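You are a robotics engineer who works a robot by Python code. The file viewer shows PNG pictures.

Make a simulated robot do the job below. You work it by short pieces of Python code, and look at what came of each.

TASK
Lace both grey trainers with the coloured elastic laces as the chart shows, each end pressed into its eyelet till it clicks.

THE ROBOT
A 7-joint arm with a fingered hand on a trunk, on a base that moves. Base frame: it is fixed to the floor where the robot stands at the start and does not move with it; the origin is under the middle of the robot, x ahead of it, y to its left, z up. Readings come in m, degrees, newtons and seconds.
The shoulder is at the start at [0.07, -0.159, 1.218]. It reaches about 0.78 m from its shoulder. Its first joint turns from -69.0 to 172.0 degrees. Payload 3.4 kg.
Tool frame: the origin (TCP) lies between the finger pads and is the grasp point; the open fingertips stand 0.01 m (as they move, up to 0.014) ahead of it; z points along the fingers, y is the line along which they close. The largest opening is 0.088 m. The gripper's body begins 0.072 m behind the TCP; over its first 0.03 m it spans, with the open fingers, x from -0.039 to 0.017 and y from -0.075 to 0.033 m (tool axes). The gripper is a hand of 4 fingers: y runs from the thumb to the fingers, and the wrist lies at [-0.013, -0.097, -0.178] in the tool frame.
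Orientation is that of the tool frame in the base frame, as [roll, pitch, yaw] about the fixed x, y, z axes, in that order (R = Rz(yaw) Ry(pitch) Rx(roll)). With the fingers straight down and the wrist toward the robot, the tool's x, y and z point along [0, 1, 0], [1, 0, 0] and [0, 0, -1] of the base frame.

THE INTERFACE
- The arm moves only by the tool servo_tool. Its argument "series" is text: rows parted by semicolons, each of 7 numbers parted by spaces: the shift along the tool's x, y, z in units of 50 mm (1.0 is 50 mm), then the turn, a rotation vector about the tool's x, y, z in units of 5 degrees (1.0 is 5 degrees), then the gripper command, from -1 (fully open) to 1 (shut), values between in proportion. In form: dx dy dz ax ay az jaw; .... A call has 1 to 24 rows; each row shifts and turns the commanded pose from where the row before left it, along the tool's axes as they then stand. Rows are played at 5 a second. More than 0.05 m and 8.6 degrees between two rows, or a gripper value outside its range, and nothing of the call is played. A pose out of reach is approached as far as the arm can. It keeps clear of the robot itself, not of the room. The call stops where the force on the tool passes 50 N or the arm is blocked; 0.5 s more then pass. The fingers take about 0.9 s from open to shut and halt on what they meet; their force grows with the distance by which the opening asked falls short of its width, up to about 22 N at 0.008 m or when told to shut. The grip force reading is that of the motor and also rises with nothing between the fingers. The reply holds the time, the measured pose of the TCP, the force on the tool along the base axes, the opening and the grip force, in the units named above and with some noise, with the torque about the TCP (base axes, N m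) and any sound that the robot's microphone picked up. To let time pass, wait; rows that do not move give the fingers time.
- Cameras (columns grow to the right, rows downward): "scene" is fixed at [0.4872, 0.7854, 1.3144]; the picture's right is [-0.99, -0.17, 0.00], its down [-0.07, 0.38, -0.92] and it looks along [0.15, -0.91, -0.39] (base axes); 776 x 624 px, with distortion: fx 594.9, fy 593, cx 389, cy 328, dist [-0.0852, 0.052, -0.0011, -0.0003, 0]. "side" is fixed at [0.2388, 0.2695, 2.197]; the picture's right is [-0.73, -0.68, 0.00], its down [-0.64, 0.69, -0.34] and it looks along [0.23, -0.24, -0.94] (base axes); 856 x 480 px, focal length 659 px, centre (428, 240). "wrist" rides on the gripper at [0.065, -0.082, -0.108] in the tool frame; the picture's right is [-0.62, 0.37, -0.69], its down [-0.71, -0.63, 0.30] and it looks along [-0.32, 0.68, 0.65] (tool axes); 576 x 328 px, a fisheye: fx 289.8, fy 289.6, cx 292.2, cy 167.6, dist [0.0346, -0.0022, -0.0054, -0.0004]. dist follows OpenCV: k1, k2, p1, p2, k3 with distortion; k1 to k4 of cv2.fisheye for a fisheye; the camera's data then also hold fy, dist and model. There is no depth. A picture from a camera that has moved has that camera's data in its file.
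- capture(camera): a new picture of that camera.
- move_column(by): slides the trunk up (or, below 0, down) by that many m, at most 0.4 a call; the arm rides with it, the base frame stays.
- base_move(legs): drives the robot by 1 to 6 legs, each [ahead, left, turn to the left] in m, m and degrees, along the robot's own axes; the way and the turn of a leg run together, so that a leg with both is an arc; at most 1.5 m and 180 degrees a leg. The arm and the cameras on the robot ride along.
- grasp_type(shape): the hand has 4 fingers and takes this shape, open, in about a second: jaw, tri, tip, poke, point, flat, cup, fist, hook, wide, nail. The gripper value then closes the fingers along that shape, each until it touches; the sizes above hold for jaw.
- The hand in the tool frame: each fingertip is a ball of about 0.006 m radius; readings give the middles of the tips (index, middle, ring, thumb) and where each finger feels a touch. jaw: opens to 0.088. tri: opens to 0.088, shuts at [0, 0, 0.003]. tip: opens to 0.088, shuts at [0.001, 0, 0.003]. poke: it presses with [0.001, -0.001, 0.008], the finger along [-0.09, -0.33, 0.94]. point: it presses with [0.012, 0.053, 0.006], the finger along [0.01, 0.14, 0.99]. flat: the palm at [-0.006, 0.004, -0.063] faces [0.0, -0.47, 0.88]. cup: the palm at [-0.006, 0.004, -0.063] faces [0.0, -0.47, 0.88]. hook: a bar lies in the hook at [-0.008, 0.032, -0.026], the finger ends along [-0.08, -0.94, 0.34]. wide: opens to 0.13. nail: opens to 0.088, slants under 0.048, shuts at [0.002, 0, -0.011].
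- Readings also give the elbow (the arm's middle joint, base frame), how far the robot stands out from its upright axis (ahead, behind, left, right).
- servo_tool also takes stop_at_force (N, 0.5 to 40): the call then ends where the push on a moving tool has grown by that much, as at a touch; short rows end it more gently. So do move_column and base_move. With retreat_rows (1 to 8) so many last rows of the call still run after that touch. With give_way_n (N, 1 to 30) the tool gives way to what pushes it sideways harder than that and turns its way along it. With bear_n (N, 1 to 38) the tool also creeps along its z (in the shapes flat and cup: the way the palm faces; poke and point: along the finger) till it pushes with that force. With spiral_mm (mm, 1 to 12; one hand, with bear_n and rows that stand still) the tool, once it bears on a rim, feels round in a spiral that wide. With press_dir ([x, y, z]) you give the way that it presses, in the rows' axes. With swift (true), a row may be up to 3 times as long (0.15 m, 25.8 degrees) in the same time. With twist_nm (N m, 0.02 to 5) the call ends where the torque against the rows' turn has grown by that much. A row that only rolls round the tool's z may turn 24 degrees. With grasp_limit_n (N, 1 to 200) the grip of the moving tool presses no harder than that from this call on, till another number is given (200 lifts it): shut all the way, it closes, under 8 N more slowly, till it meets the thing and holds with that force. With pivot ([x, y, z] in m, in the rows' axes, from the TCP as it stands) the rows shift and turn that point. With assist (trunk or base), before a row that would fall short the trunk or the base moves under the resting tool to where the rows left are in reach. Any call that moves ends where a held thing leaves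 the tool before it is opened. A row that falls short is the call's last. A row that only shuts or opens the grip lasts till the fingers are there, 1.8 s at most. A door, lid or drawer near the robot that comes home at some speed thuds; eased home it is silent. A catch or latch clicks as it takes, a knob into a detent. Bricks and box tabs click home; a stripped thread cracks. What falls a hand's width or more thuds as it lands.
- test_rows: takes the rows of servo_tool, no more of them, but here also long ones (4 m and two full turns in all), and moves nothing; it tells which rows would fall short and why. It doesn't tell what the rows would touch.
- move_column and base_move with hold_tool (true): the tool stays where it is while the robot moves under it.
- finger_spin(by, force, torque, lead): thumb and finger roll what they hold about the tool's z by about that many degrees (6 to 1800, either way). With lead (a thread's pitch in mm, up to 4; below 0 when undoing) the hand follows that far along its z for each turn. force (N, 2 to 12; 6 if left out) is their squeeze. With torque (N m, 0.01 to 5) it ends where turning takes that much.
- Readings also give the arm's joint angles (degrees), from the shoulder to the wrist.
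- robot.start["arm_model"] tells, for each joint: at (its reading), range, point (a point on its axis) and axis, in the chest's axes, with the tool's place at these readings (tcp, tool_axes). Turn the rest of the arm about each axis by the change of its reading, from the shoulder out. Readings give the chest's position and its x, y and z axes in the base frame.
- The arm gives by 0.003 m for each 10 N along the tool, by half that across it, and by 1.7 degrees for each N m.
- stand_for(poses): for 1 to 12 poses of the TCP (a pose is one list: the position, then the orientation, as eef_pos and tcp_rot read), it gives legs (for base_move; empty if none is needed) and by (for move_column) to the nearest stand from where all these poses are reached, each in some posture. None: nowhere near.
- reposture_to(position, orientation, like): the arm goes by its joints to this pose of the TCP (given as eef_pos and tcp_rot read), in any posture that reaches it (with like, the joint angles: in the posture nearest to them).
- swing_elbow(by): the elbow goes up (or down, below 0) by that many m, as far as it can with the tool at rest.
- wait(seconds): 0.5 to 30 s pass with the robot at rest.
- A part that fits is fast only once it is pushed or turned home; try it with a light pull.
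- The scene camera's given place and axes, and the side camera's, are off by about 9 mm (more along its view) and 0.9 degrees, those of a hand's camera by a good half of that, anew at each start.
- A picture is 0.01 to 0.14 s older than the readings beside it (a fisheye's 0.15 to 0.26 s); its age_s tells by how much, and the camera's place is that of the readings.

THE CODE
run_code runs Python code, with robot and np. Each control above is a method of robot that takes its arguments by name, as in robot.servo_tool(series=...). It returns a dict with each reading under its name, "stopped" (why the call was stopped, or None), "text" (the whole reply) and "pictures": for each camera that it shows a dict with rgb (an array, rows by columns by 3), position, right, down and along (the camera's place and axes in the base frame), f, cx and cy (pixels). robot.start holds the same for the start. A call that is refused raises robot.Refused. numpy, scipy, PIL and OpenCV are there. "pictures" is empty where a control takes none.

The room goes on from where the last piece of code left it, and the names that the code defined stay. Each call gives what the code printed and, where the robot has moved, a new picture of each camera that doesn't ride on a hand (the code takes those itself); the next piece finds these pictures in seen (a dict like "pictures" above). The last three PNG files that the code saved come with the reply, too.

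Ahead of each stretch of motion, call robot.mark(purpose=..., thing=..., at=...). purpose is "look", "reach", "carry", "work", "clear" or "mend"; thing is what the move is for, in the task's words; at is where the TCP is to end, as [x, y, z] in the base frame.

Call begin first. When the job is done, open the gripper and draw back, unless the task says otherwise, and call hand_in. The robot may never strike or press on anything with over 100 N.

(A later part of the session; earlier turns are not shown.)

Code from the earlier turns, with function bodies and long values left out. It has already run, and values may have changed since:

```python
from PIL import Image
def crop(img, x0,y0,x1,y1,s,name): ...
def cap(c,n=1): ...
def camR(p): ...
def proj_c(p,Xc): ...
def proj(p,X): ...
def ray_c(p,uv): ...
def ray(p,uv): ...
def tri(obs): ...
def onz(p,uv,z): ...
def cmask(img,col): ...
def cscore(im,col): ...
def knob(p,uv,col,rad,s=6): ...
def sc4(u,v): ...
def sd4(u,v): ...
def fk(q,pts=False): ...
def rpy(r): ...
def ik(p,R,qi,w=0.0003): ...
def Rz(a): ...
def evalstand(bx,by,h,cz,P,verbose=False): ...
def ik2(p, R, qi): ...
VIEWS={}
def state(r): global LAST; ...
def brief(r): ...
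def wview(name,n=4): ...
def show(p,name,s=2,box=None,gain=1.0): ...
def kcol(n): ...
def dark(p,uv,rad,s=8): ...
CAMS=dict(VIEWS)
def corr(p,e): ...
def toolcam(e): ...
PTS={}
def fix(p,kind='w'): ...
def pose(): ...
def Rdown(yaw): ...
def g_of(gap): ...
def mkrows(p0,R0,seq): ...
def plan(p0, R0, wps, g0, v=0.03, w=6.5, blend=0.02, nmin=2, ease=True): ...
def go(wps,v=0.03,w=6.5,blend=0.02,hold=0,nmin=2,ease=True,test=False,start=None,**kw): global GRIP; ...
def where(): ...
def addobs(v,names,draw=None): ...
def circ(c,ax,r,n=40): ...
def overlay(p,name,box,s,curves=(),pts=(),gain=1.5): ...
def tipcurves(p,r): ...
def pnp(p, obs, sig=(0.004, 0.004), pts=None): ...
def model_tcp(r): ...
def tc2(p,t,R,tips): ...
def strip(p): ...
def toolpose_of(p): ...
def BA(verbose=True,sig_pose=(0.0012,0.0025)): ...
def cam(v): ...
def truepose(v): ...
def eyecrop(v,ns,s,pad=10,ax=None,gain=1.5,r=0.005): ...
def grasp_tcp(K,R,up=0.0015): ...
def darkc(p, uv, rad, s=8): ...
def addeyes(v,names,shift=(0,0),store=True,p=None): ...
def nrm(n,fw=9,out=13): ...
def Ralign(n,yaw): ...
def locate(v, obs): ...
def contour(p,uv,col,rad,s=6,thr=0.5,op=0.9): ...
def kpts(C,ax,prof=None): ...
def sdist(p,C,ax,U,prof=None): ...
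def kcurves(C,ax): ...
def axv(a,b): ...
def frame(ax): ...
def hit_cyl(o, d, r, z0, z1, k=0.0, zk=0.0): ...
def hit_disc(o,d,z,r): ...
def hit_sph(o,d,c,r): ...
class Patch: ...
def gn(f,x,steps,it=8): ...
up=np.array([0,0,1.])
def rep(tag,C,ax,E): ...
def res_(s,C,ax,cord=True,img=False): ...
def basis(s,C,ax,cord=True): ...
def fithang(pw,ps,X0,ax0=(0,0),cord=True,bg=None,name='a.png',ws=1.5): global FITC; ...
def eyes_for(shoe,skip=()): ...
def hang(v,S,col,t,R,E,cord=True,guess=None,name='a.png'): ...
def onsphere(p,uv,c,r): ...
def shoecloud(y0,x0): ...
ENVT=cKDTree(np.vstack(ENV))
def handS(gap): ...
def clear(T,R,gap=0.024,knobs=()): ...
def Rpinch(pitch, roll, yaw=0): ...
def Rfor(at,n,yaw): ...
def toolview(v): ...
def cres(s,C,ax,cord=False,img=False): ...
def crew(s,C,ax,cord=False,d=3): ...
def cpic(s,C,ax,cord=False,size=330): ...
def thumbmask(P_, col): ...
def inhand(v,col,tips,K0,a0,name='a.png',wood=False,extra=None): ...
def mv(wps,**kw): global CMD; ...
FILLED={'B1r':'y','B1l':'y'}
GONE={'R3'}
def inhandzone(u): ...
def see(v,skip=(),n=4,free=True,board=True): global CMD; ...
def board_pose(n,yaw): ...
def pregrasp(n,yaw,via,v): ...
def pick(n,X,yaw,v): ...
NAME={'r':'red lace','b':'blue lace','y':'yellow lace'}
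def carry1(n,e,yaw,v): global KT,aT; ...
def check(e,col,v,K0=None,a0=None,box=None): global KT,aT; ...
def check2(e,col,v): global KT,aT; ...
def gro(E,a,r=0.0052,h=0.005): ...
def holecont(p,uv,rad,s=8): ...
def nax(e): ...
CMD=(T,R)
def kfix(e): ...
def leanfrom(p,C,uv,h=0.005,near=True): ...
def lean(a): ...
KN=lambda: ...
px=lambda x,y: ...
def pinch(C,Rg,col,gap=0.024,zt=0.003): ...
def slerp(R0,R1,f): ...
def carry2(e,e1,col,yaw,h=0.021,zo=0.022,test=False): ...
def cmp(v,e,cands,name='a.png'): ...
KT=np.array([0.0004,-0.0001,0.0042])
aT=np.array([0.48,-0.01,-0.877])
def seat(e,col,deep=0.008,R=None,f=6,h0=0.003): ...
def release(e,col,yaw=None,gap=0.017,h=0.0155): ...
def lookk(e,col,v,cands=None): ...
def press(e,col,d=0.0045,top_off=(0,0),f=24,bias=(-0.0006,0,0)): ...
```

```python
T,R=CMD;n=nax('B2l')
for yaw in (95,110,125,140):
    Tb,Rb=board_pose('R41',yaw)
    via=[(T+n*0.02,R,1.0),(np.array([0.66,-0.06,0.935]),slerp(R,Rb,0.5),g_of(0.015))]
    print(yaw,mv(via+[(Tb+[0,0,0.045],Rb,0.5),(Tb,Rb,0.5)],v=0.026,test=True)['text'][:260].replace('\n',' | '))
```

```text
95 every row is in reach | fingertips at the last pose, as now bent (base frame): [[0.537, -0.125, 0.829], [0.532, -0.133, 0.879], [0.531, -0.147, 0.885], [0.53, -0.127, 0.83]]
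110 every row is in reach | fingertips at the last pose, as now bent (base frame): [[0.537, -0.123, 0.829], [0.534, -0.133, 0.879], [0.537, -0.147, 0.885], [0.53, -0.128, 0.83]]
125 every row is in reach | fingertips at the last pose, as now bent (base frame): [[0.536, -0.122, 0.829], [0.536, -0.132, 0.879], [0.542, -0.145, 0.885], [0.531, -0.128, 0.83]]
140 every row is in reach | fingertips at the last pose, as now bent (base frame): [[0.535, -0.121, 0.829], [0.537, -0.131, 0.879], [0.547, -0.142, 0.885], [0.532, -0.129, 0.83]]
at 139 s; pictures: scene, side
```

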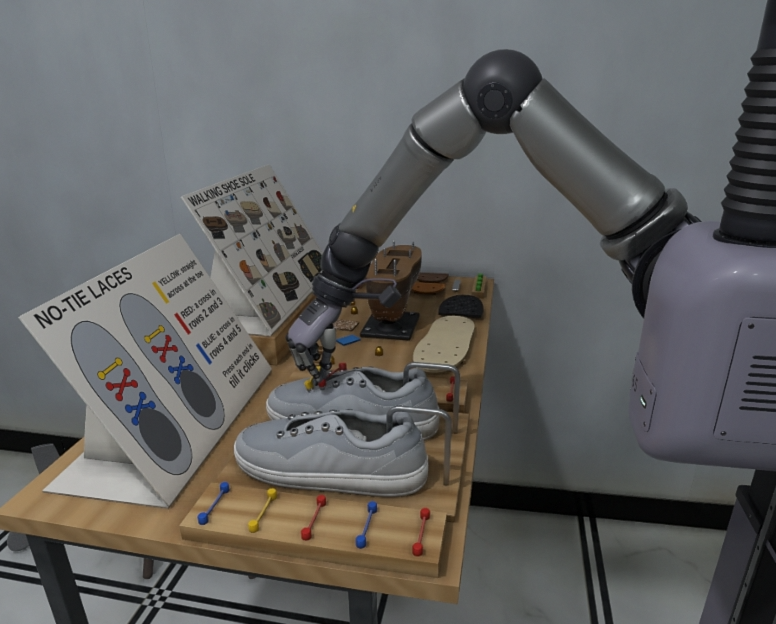

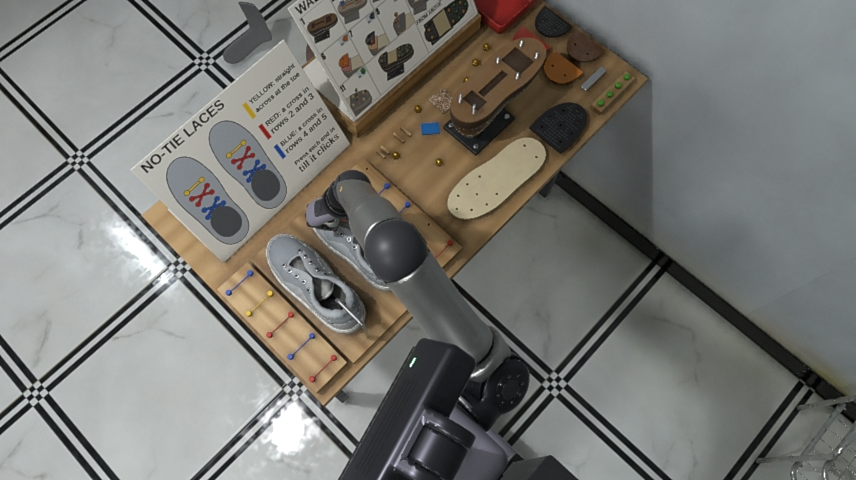

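```python
def pick(n,X,yaw,v):
    R=Rdown(yaw);T=X+[0,0,0.0047]-R@[0.0003,-0.001,0]
    r=mv([(T,R,g_of(0.022))],v=0.007)
    r=mv([(T,R,1.0)],nmin=1,grasp_limit_n=6);print(r['fingertips']);GONE.add(n[:2]);wview(v,3);return r
Tb,Rb=board_pose('R41',125)
via=[(T+n*0.02,R,1.0),(np.array([0.66,-0.06,0.935]),slerp(R,Rb,0.6),g_of(0.015))]
X=pregrasp('R41',125,via,'r4a');p=cam('r4a');u=proj(p,X)[0]
overlay(p,'a.png',(u[0]-20,u[1]-20,u[0]+20,u[1]+20),10,kcurves(X,up));show(VIEWS['r4a'],'b.png',2,(0,60,400,328),gain=1.3)
```

```text
{'stopped': None, 'clock': 142.7, 'eef_pos': [0.5333, -0.1265, 0.853], 'tcp_rot': [-179.9, 0.2, 125.1], 'wrist_force': [1.1, -0.3, 0.1], 'finger_gap': 0.0245, 'finger_force': 0.1, 'joint angles': [152.7, 35.5, -45.5, 118.1, -114.2, 38.8, 29.7]}
   >> joints allow a turn about the tool's z of: [20.0, -270.0]
r4a marks 0 of 1 res None true-eef [ 0.2 -0.7 -0.2] true-cmd [-0.7 -1.4  1.3]
knob seen vs map [-2.5 -1.3  0. ] 10.99
at 143 s; pictures: scene, side, a.png, b.png
```

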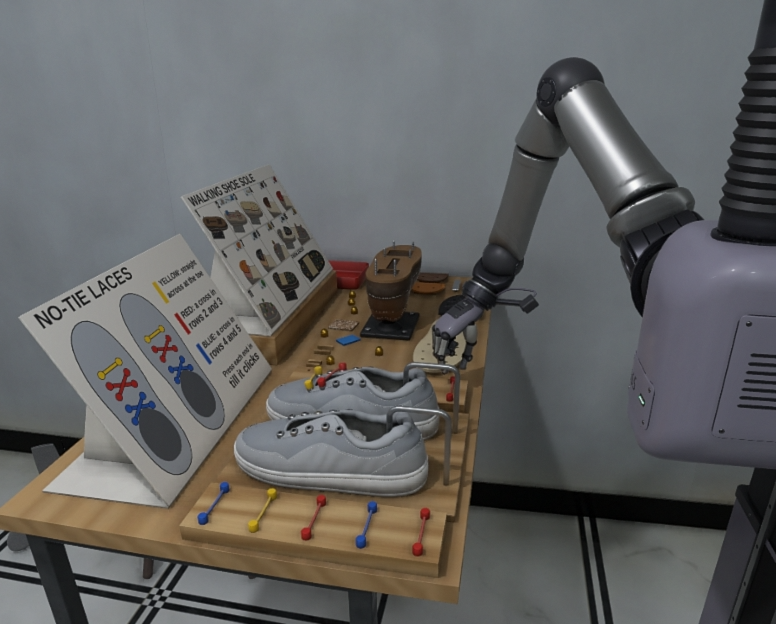

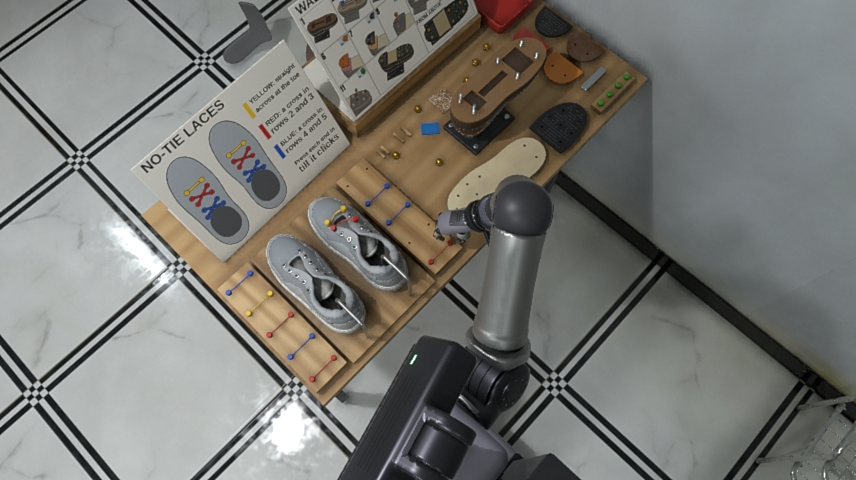

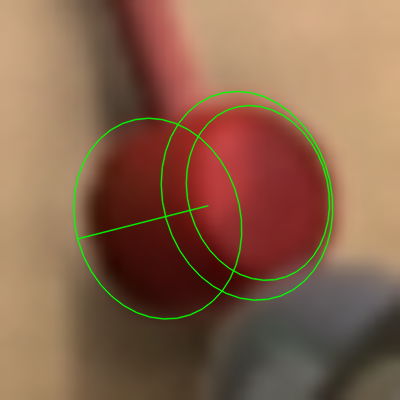

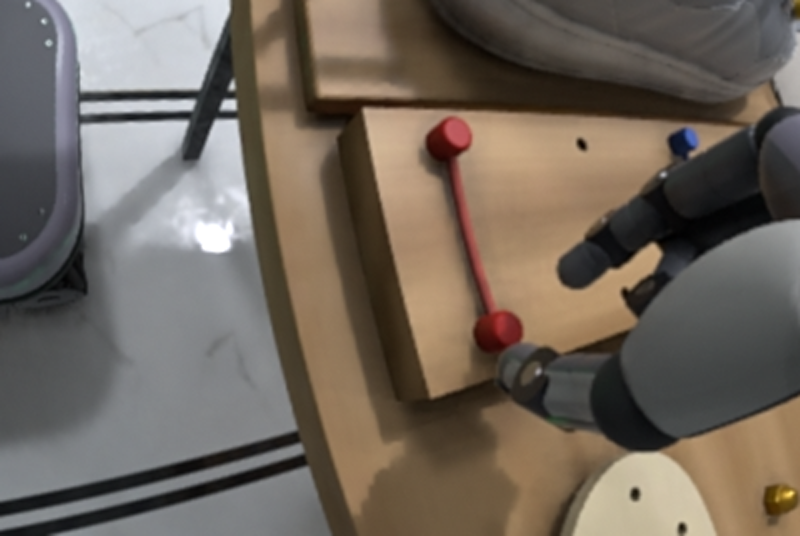

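```python
def boardfix(v,names):
    global CMD
    p=cam(v);o={}
    for m in names:
        u=proj(p,PTS[m])[0];rad=0.0068*290/np.linalg.norm(PTS[m]-p['position']);k=knob(p,u,kcol(m),rad)
        if k is None: continue
        k=knob(p,k[0],kcol(m),rad);print(m,(k[0]-u).round(1),round(k[1]/rad,2));o[m]=k[0]
    (t,R),res=locate(v,o);print('res',res.round(1).tolist(),'true-eef',((t-VIEWS[v]['tcp'])*1000).round(1));CMD=(t,R);return t,R
t,R=boardfix('r4a',['R40','R41','R20'])
p=cam('r4a');u=proj(p,PTS['R41'])[0];k=knob(p,u,'r',11);X=onz(p,k[0],PTS['R41'][2]);print((X-PTS['R41'])*1000)
q=fix(cap('scene',4),'sc');ft=[t+R@np.array(x) for x in LAST['fingertips']];u=proj(q,t)[0]
overlay(q,'a.png',(u[0]-30,u[1]-20,u[0]+30,u[1]+25),14,[circ(ft[i],-np.array(q['along']),0.006) for i in (0,3)]+kcurves(PTS['R41'],up))
```

```text
R40 [-1.8  4. ] 0.95
R41 [-2.6  3.1] 0.95
R20 [-0.8  2.5] 0.89
res [[-0.1, -0.4], [0.4, 0.2], [-0.4, -0.0]] true-eef [0.9 0.9 1.9]
[-0.2334  0.1868  0.    ]
at 143 s; pictures: a.png
```

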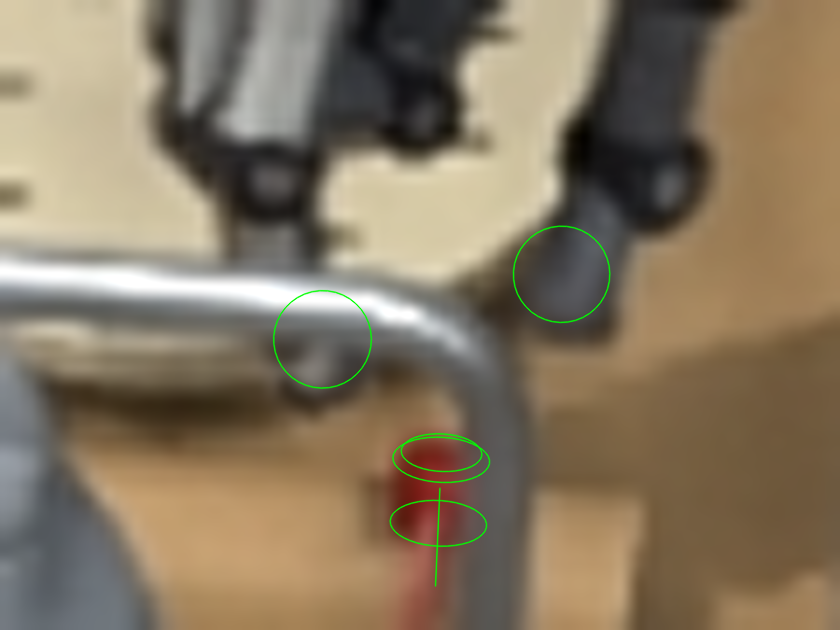

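```python
CMD=(t+[0.0009,0,-0.0011],R)
r=pick('R41',PTS['R41'],125,'r4b')
pt=toolview('r4b');K0=np.array([0.0003,-0.001,0.0047]);Image.fromarray(np.hstack([overlay(pt,None,(240,185,305,240),8,cs,gain=1.5) for cs in ([],kcurves(K0,-up))])).save('c.png')
ft=np.array(r['fingertips']);d=np.linalg.norm(ft[0]-ft[3]);print('tips apart',d)
if 0.018<d<0.024:
    carry1('R41','B2r',140,'r4c');t,R=check('B2r','r','r4c')
```

```text
{'stopped': None, 'clock': 144.0, 'eef_pos': [0.5332, -0.1252, 0.8323], 'tcp_rot': [179.6, 0.3, 125.0], 'wrist_force': [0.6, 0.2, 3.8], 'finger_gap': 0.0204, 'finger_force': 0.1, 'joint angles': [150.5, 40.0, -43.8, 116.6, -112.5, 36.9, 25.7]}
   >> touch: [[0.0032, 0.0162, 0.0101], -, -, [0.0032, -0.0181, 0.0096]] | joints allow a turn about the tool's z of: [20.0, -260.0]
{'stopped': None, 'clock': 144.8, 'eef_pos': [0.5323, -0.1249, 0.8332], 'tcp_rot': [179.8, 0.3, 125.0], 'wrist_force': [-0.6, -0.2, 7.3], 'finger_gap': 0.0, 'finger_force': 2.6, 'joint angles': [150.6, 39.7, -43.9, 116.7, -112.6, 37.0, 26.0]}
   >> mean force: [-0.56, -0.46, 5.12] | touch: [[-0.0008, 0.0061, 0.0052], -, -, [0.0019, -0.0136, 0.0098]] | joints allow a turn about the tool's z of: [20.0, -260.0]
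[[0.0002, 0.0098, 0.0051], [-0.0067, -0.0031, -0.0394], [-0.0214, -0.0058, -0.0476], [-0.0004, -0.0124, 0.0041]]
tips apart 0.022230609528305783
{'stopped': None, 'clock': 150.7, 'eef_pos': [0.7225, -0.0151, 0.9132], 'tcp_rot': [174.9, -9.8, 140.3], 'wrist_force': [-0.4, 0.7, -0.4], 'finger_gap': 0.0, 'finger_force': 2.6, 'joint angles': [128.5, 13.8, -24.6, 84.1, -115.1, 63.3, 65.9]}
   >> touch: [[-0.0007, 0.0054, 0.0041], -, -, [-0.0012, -0.0058, 0.0035]] | joints allow a turn about the tool's z of: [80.0, -80.0]
[[0.0004, 0.0096, 0.0038], [-0.0066, -0.0028, -0.0457], [-0.0208, -0.0052, -0.0509], [0.0003, -0.0108, 0.0037]]
r4c marks 11 of 11 res 0.66 true-eef [-0.6 -0.5  0.1] true-cmd [-1.  -1.6 -0.1]
in hand: centre [-3.2  0.2  7.1] axis [ 0.02  0.09 -1.  ] tip [-3.5 -1.1 21. ] cost 160.1
centre rel eyelet [ 3.8 -6.1 17.5] tip [ 2.1 -4.9  3.6] lean [ 7. -5.]
at 151 s; pictures: scene, side, c.png, a.png, b.png
```

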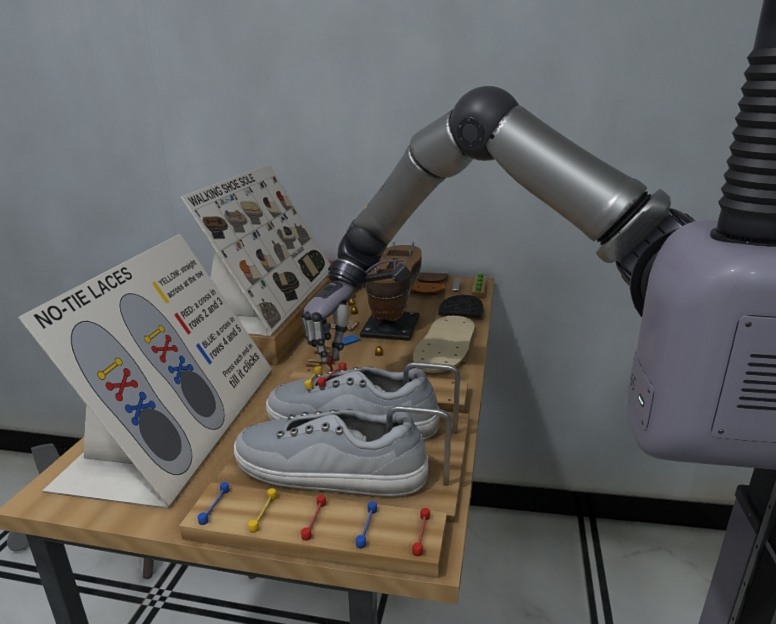

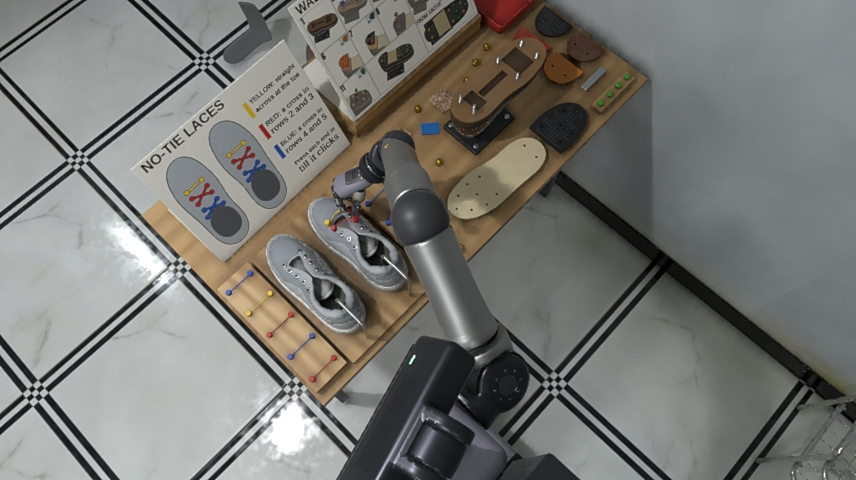

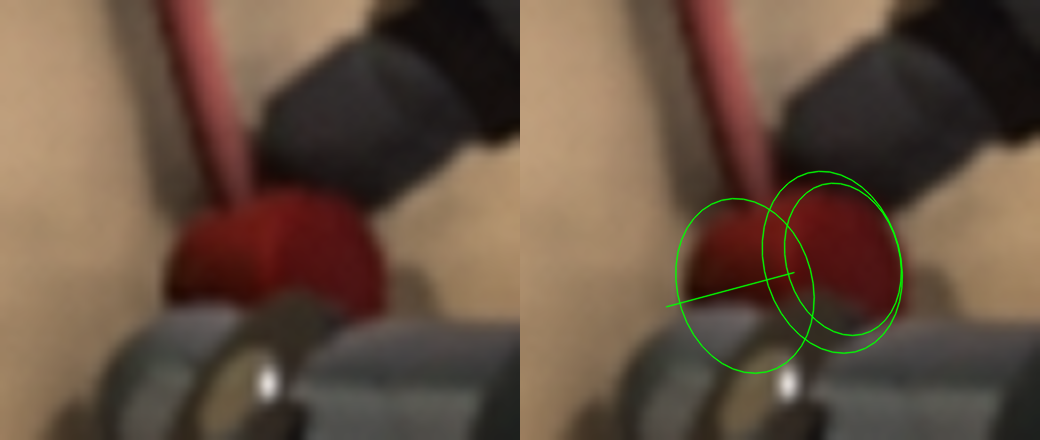

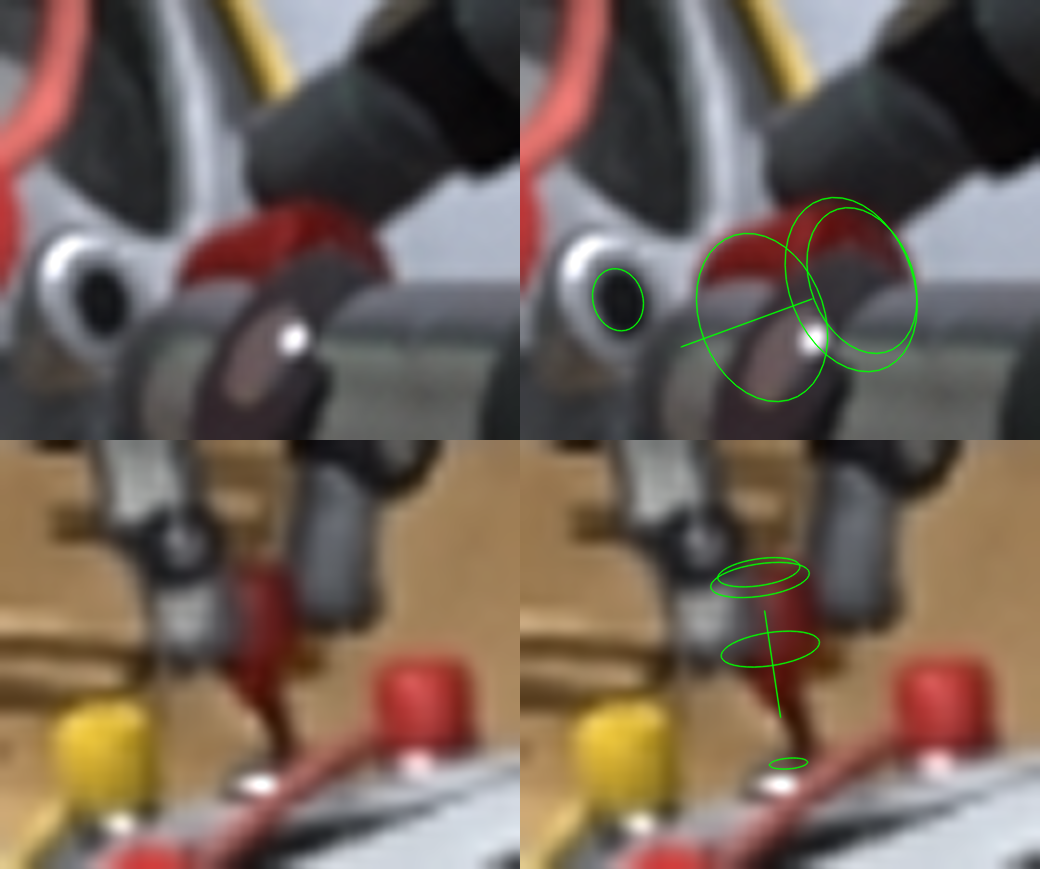

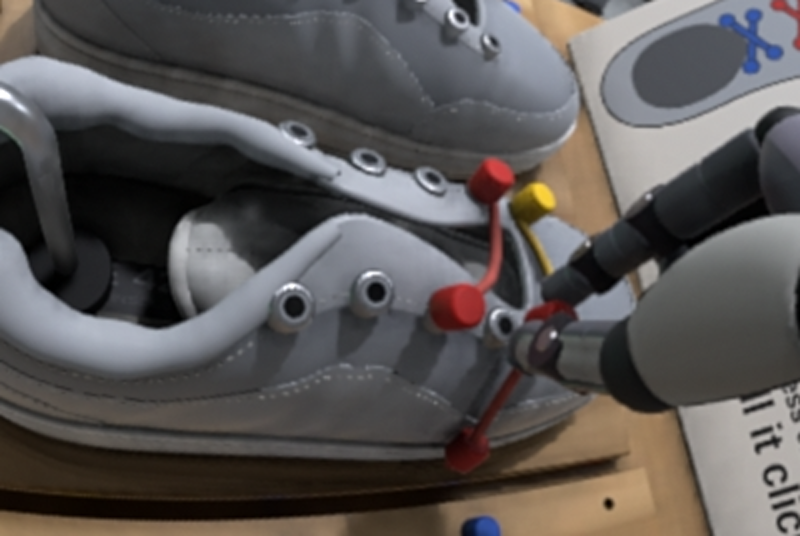

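```python
KT=np.array([-0.0028,-0.0002,0.0066]);aT=np.array([0.02,0.04,-1.0])
seat('B2r','r',deep=0.007,h0=0.0025)
t,R=check2('B2r','r','r4d')
```

```text
{'stopped': "stopped in row 5: the force on the tool changed by as much as was asked; the commanded pose now lies on the row's line, as far along as the tool got", 'clock': 152.5, 'eef_pos': [0.7201, -0.0089, 0.9066], 'tcp_rot': [174.8, -9.8, 140.4], 'wrist_force': [-0.9, -0.1, -0.3], 'finger_gap': 0.0008, 'finger_force': 4.4, 'joint angles': [128.5, 14.4, -23.1, 85.5, -115.3, 61.4, 65.0]}
   >> joints allow a turn about the tool's z of: [80.0, -90.0] | stopped in row 5: the force on the tool changed by as much as was asked; the commanded pose now lies on the row's line, as far along as the tool got
tip by reading [ 0.3  2.3 -2.6] [[0.0009, 0.0038, 0.004], [-0.0076, -0.0025, -0.047], [-0.0211, -0.0044, -0.0537], [-0.0015, -0.0056, 0.0022]]
r4d marks 10 of 11 res 0.55 true-eef [-0.5  0.2 -1. ] true-cmd [-0.5  0.2 -1. ]
in hand: centre [-6.3 -1.7  5.4] axis [ 0.5   0.17 -0.85] tip [-13.3  -4.1  17.2] cost 84.5
centre rel eyelet [ 2.7 -2.8 10.8] along 11.3 tip [ 5.6 -7.  -2.2] lean [-12.  18.]
at 154 s; pictures: scene, side, a.png, b.png
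```

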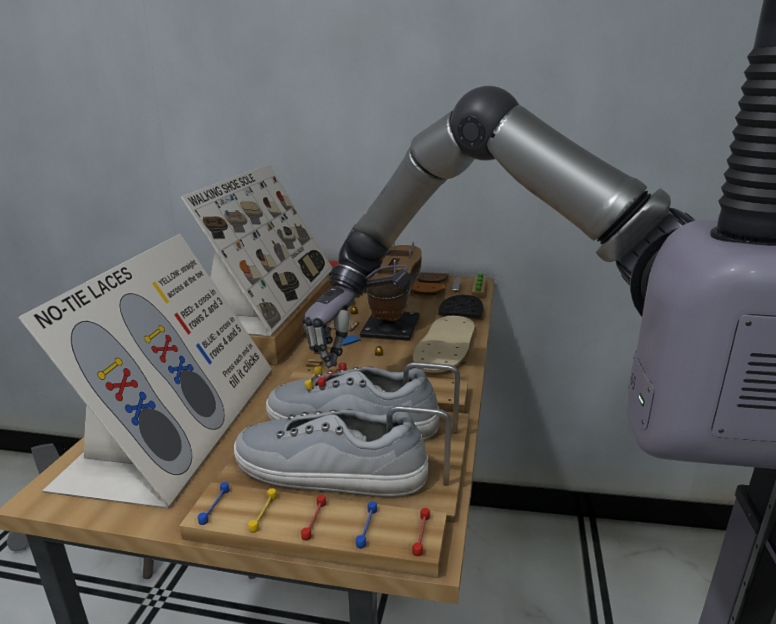

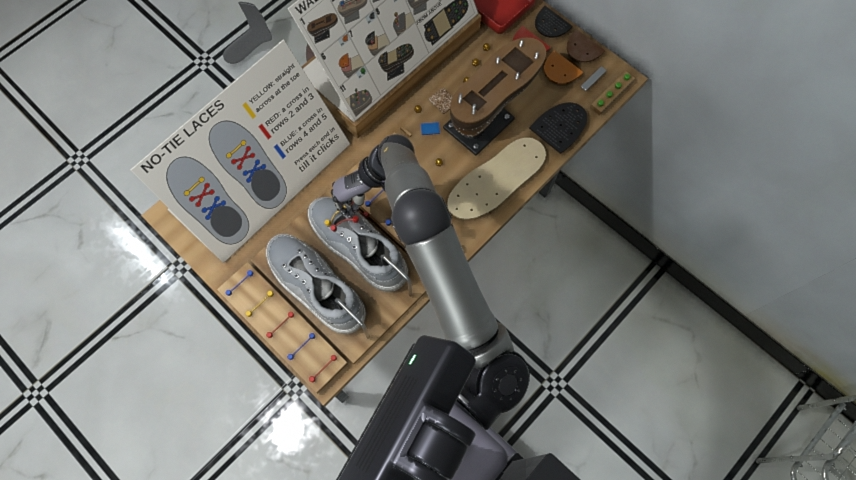

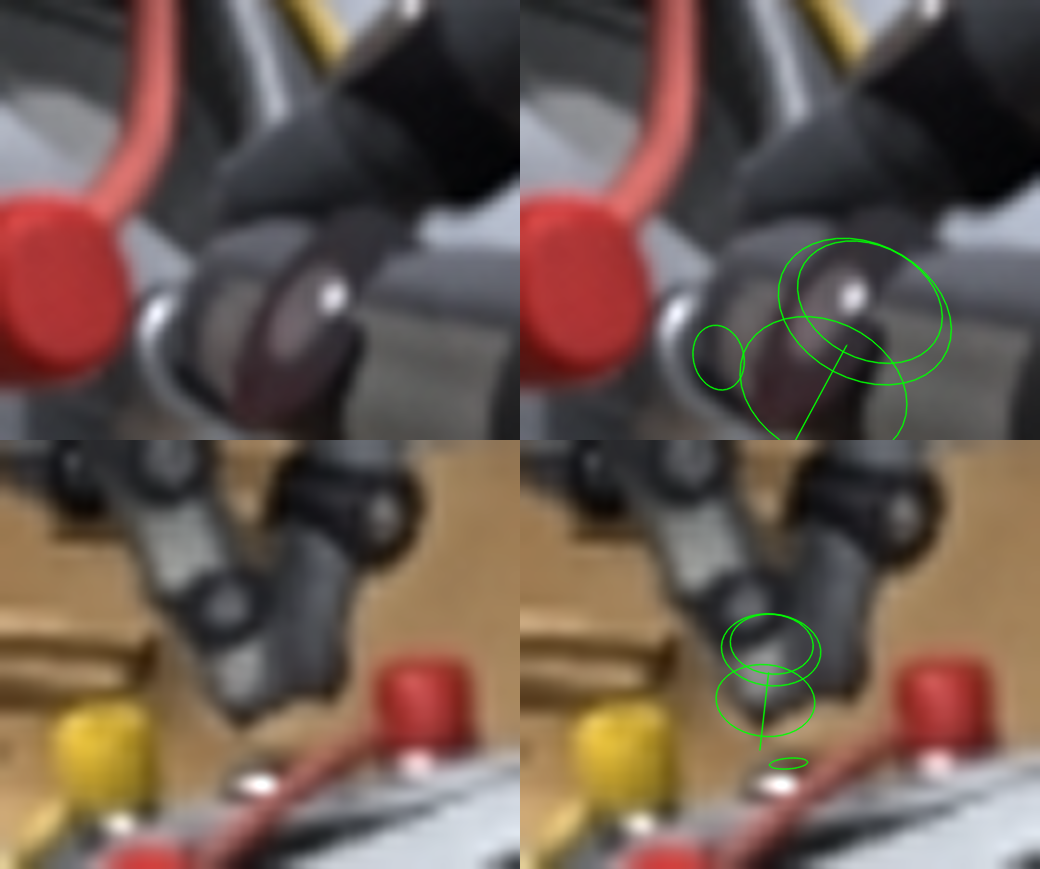

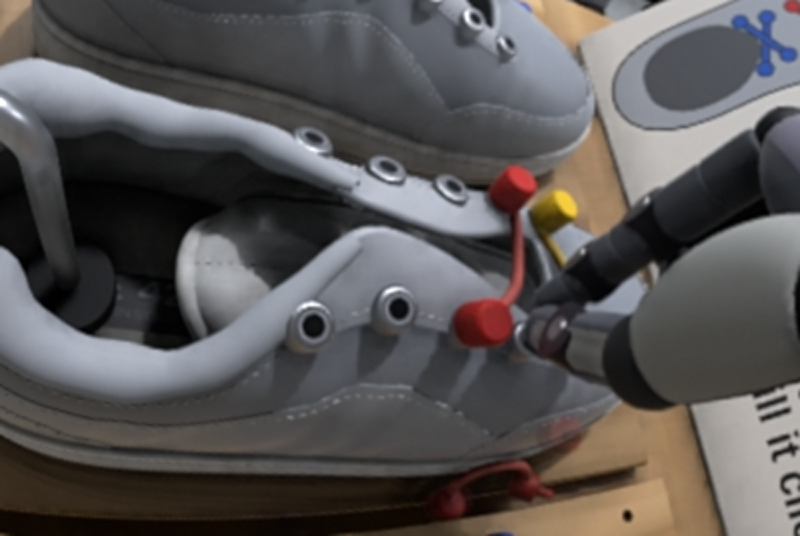

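```python
t,R=see('r4e',n=8);p=cam('r4e')
overlay(p,'a.png',(190,255,310,328),9,gain=2.4)
D=cap('side',8);d=fix(D,'sd');u=proj(d,np.array([0.72,-0.045,0.815]))[0];overlay(d,'b.png',(u[0]-40,u[1]-35,u[0]+40,u[1]+35),12,gain=1.8)
for uv in [(224,311),(263,300)]:
    print([onz(p,uv,z).round(4) for z in (0.806,0.812,0.818)])
P=ENVT.data;m=(abs(P[:,0]-0.72)<0.002)&(P[:,1]<-0.03)&(P[:,1]>-0.1);Q=P[m];print(sorted({(round(y,3),round(z,3)) for y,z in Q[:,1:] if z<0.83})[:80])
```

```text
r4e marks 10 of 11 res 0.51 true-eef [-0.4  0.2 -0.9] true-cmd [-0.4  0.2 -0.9]
[array([ 0.7261, -0.0503,  0.806 ]), array([ 0.7233, -0.0503,  0.812 ]), array([ 0.7205, -0.0503,  0.818 ])]
[array([ 0.763, -0.047,  0.806]), array([ 0.7592, -0.0471,  0.812 ]), array([ 0.7553, -0.0472,  0.818 ])]
[(np.float64(-0.1), np.float64(0.798)), (np.float64(-0.1), np.float64(0.822)), (np.float64(-0.097), np.float64(0.822)), (np.float64(-0.094), np.float64(0.822)), (np.float64(-0.092), np.float64(0.798)), (np.float64(-0.091), np.float64(0.822)), (np.float64(-0.088), np.float64(0.822)), (np.float64(-0.085), np.float64(0.822)), (np.float64(-0.084), np.float64(0.798)), (np.float64(-0.082), np.float64(0.822)), (np.float64(-0.079), np.float64(0.822)), (np.float64(-0.076), np.float64(0.798)), (np.float64(-0.076), np.float64(0.822)), (np.float64(-0.073), np.float64(0.822)), (np.float64(-0.07), np.float64(0.822)), (np.float64(-0.068), np.float64(0.798)), (np.float64(-0.067), np.float64(0.822)), (np.float64(-0.064), np.float64(0.822)), (np.float64(-0.061), np.float64(0.822)), (np.float64(-0.06), np.float64(0.798)), (np.float64(-0.058), np.float64(0.822)), (np.float64(-0.055), np.float64(0.822)), (np.float64(-0.052), np.float64(0.798)), (np.float64(-0.044), np.float64(0.812)), (np.float64(-0.036), np.float64(0.812)),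 (np.float64(-0.035), np.float64(0.812)), (np.float64(-0.035), np.float64(0.815)), (np.float64(-0.035), np.float64(0.818)), (np.float64(-0.035), np.float64(0.821)), (np.float64(-0.035), np.float64(0.824)), (np.float64(-0.035), np.float64(0.827))]
at 154 s; pictures: a.png, b.png
```

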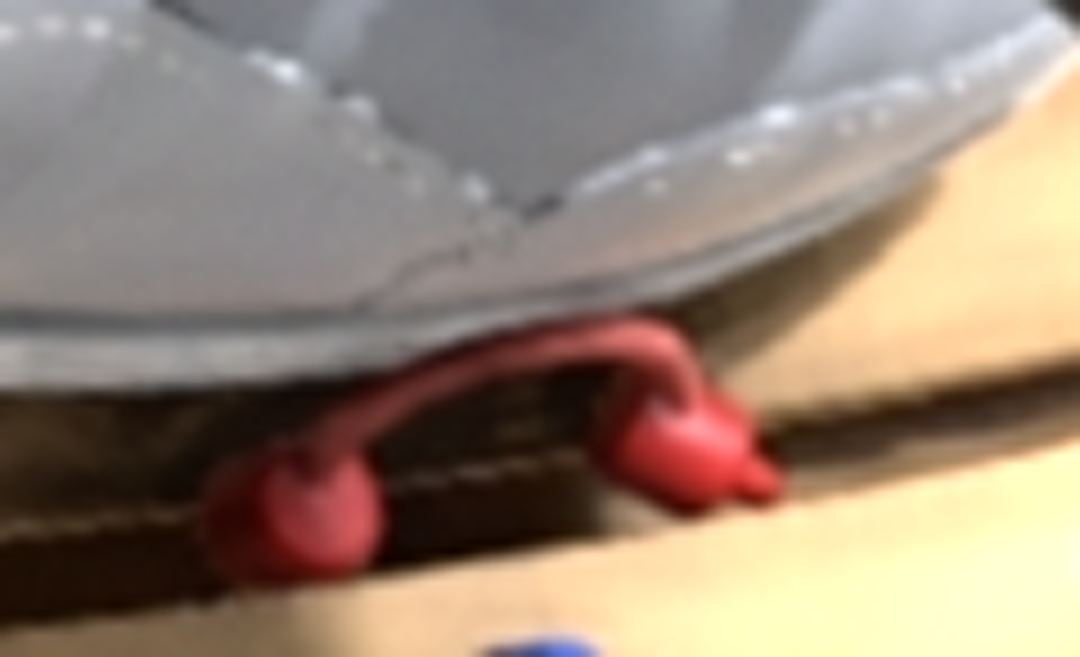

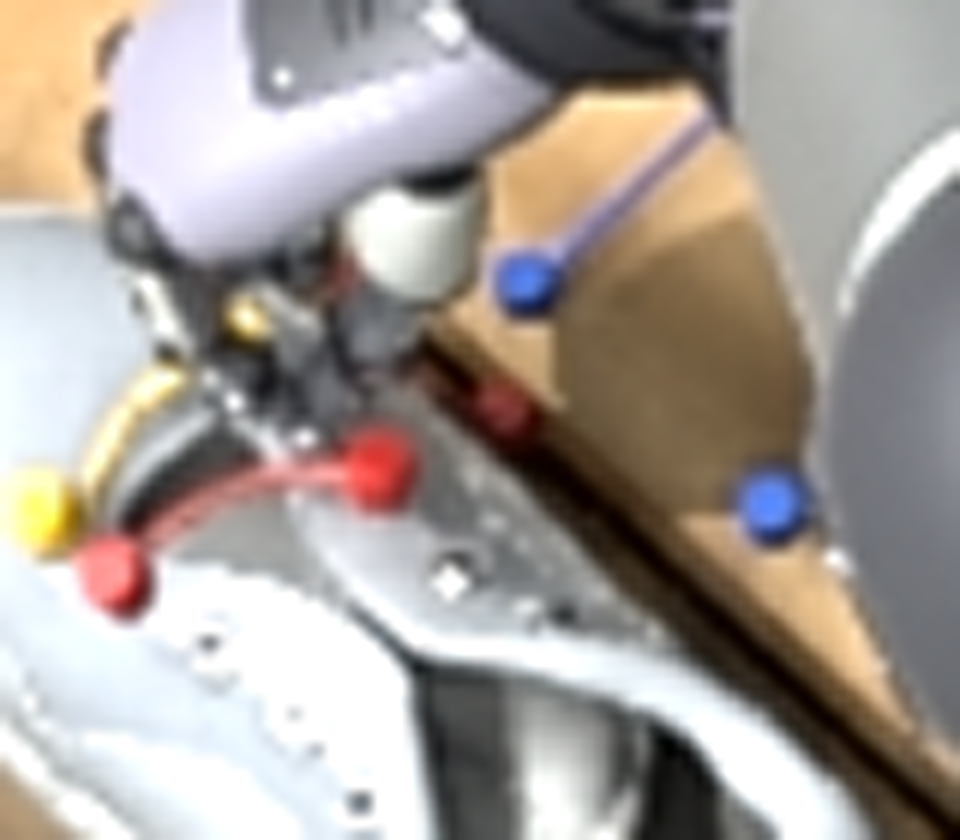

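```python
px=lambda x,y:np.array([190,255])+np.array([x,y])/9-0.5
for nm,pts,z in [('plate edge',[(0,545),(200,512),(450,478),(800,425),(1080,365)],0.812),('board edge',[(0,635),(300,585),(600,540),(1080,445)],0.822)]:
    print(nm,[onz(p,px(*q_),z).round(4).tolist() for q_ in pts])
uc=px(295,520);ut=px(322,505)
k=knob(d,proj(d,onz(p,uc,0.815))[0],'r',3);print(k)
b0=np.array([int(u[0]-40),int(u[1]-35)]);us=b0+np.array([503,410])/12-0.5
print(tri([(p,uc),(d,us)]))
ims=[]
for z in (0.809,0.813,0.817):
    C=onz(p,uc,z);a=leanfrom(p,C,ut);print(C,lean(a))
    ims.append(np.vstack([overlay(p,None,(206,296,240,326),10,kcurves(C,a),gain=2.6),overlay(d,None,(us[0]-8,us[1]-8,us[0]+9,us[1]+8),20,kcurves(C,a),gain=2.2)]))
Image.fromarray(np.hstack(ims)).save('a.png')
```

```text
plate edge [[0.6962, -0.0496, 0.812], [0.7135, -0.0492, 0.812], [0.7367, -0.0497, 0.812], [0.7737, -0.0511, 0.812], [0.8093, -0.0515, 0.812]]
board edge [[0.6916, -0.0564, 0.822], [0.7164, -0.0562, 0.822], [0.744, -0.0572, 0.822], [0.7979, -0.059, 0.822]]
(array([365.3695, 214.2026]), np.float64(3.43))
(array([ 0.7221, -0.0513,  0.8125]), [array([0.8, 0.2]), array([0.1, 0.2])])
[ 0.7231 -0.0511  0.809 ] [ 5. 10.]
[ 0.7212 -0.051   0.813 ] [ 4. 10.]
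[ 0.7194 -0.051   0.817 ] [ 3. 10.]
at 154 s; pictures: a.png
```

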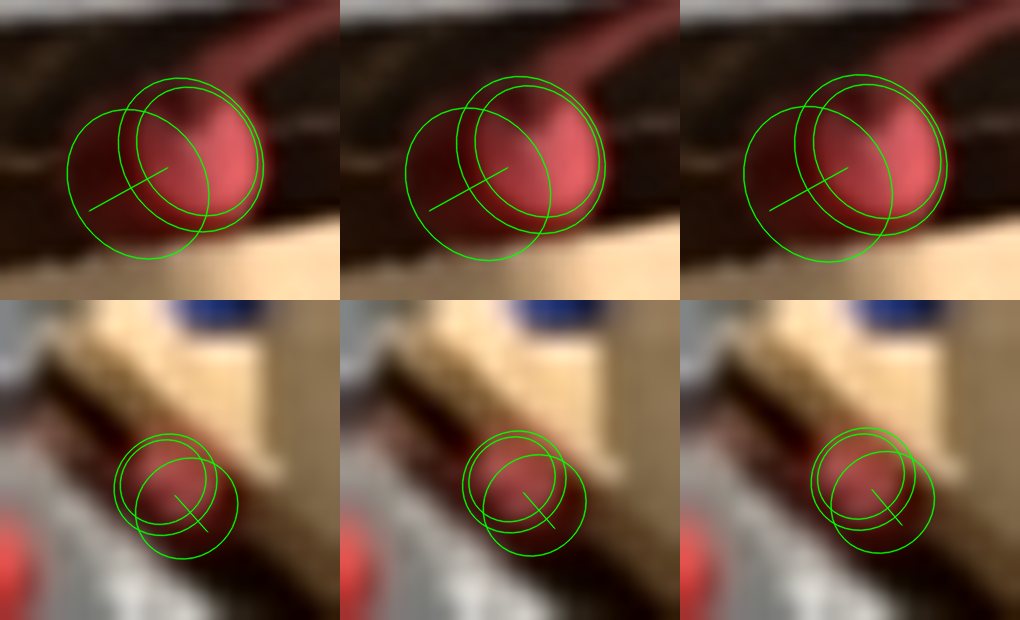

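```python
pa=cam('r4a')
def edge(z,y0=-0.0492,s=-0.018): xs=np.linspace(0.49,0.72,20);return np.c_[xs,y0+(xs-0.715)*s,np.full(20,z)]
top=overlay(pa,None,(140,90,260,130),9,gain=1.8);bot=overlay(pa,None,(140,90,260,130),9,[edge(0.806),edge(0.812),edge(0.822,-0.0563,-0.02)],gain=1.8)
Image.fromarray(np.vstack([top,bot])).save('a.png')
pb=cam('r0j');u=proj(pb,np.array([0.68,-0.05,0.81]))[0];b=(u[0]-35,u[1]-45,u[0]+30,u[1]+45)
Image.fromarray(np.hstack([overlay(pb,None,b,8,cs,gain=2.2) for cs in ([],[edge(0.806),edge(0.812),edge(0.822,-0.0563,-0.02)])])).save('b.png')
```

```text
at 154 s; pictures: a.png, b.png
```

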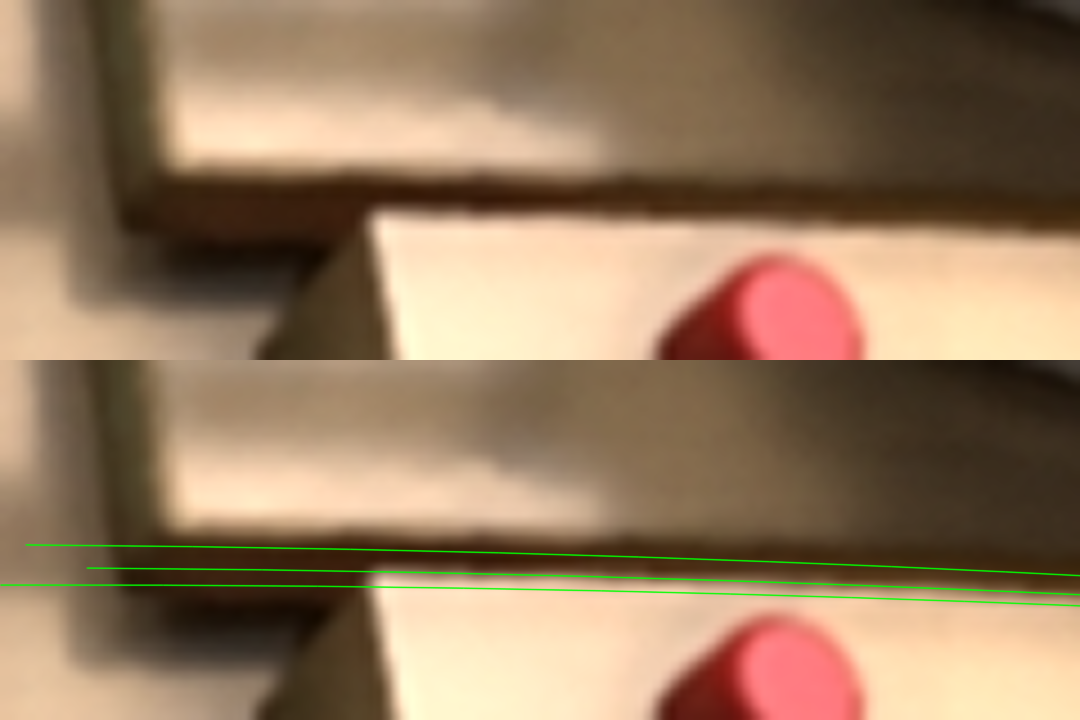

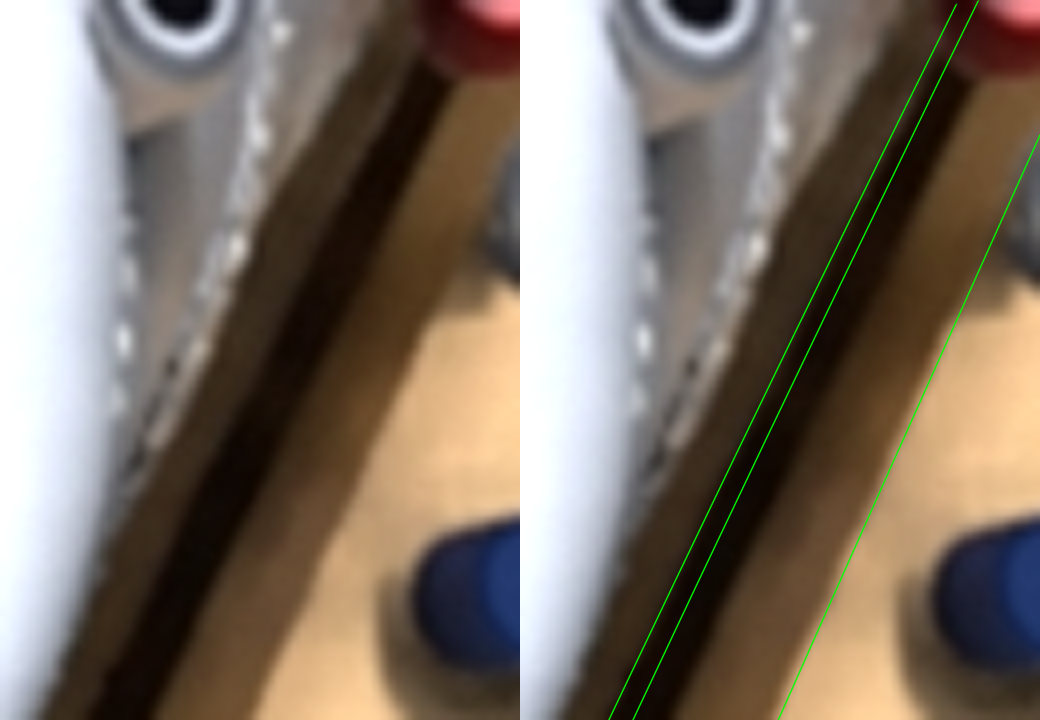

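```python
C=np.array([0.7195,-0.0505,0.817]);Rg=Rpinch(0,4,-1);Tg=C-Rg@[0.0003,-0.001,0.0052];Tp=Tg-Rg[:,2]*0.018+[0,0.001,0]
kn=KN()+[PTS['R10'],PTS['R20']]
print(clear(Tg,Rg,0.022,kn))
T,R=CMD;n=nax('B2r')
wps=[(T+n*0.012,R,1.0),(np.array([Tp[0],Tp[1]-0.003,0.905]),slerp(R,Rg,0.7),g_of(0.02)),(Tp+[0,-0.002,0.025],Rg,g_of(0.024)),(Tp,Rg,g_of(0.024))]
print([min(clear(w[0],w[1],0.02,kn).items(),key=lambda x:x[1]) for w in wps]);rt=mv(wps,v=0.014,w=6.5,blend=0.01,test=True)['text'];print(rt[:100])
robot.mark(purpose='mend',thing='red lace',at=Tg.tolist())
mv(wps,v=0.014,w=6.5,blend=0.01)
t,R=see('r4f');p=cam('r4f');u=proj(p,C)[0]
Image.fromarray(np.hstack([overlay(p,None,(u[0]-20,u[1]-20,u[0]+20,u[1]+20),12,cs,gain=2.2) for cs in ([],kcurves(C,up))])).save('a.png');show(VIEWS['r4f'],'b.png',2,(0,60,400,328),gain=1.3)
```

```text
{'itip': -1, 'idip': 4, 'ipip': 9, 'imcp': 21, 'ttip': -1, 'tip': 5, 'tmcp': 14, 'tbase': 20, 'mid': 22, 'ring': 31, 'midk': 16, 'ringk': 21, 'palm': 27, 'palm2': 40, 'cuff': 48, 'wrist': 71, 'cam': 18}
[('ttip', 9), ('itip', 29), ('itip', 15), ('itip', 8)]
every row is in reach
fingertips at the last pose, as now bent (base frame): [[0.723, -0.051, 0.837]
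{'stopped': None, 'clock': 157.1, 'eef_pos': [0.7221, -0.0522, 0.8401], 'tcp_rot': [-179.9, -4.3, 89.2], 'wrist_force': [0.3, 0.1, 0.8], 'finger_gap': 0.025, 'finger_force': 0.0, 'joint angles': [128.1, 10.8, -21.0, 103.0, -65.9, 26.1, 55.3]}
   >> joints allow a turn about the tool's z of: [180.0, -130.0]
r4f marks 3 of 3 res 0.18 true-eef [-0.9  0.   0.9] true-cmd [ 0.8 -0.7  0.9]
at 157 s; pictures: scene, side, a.png, b.png
```

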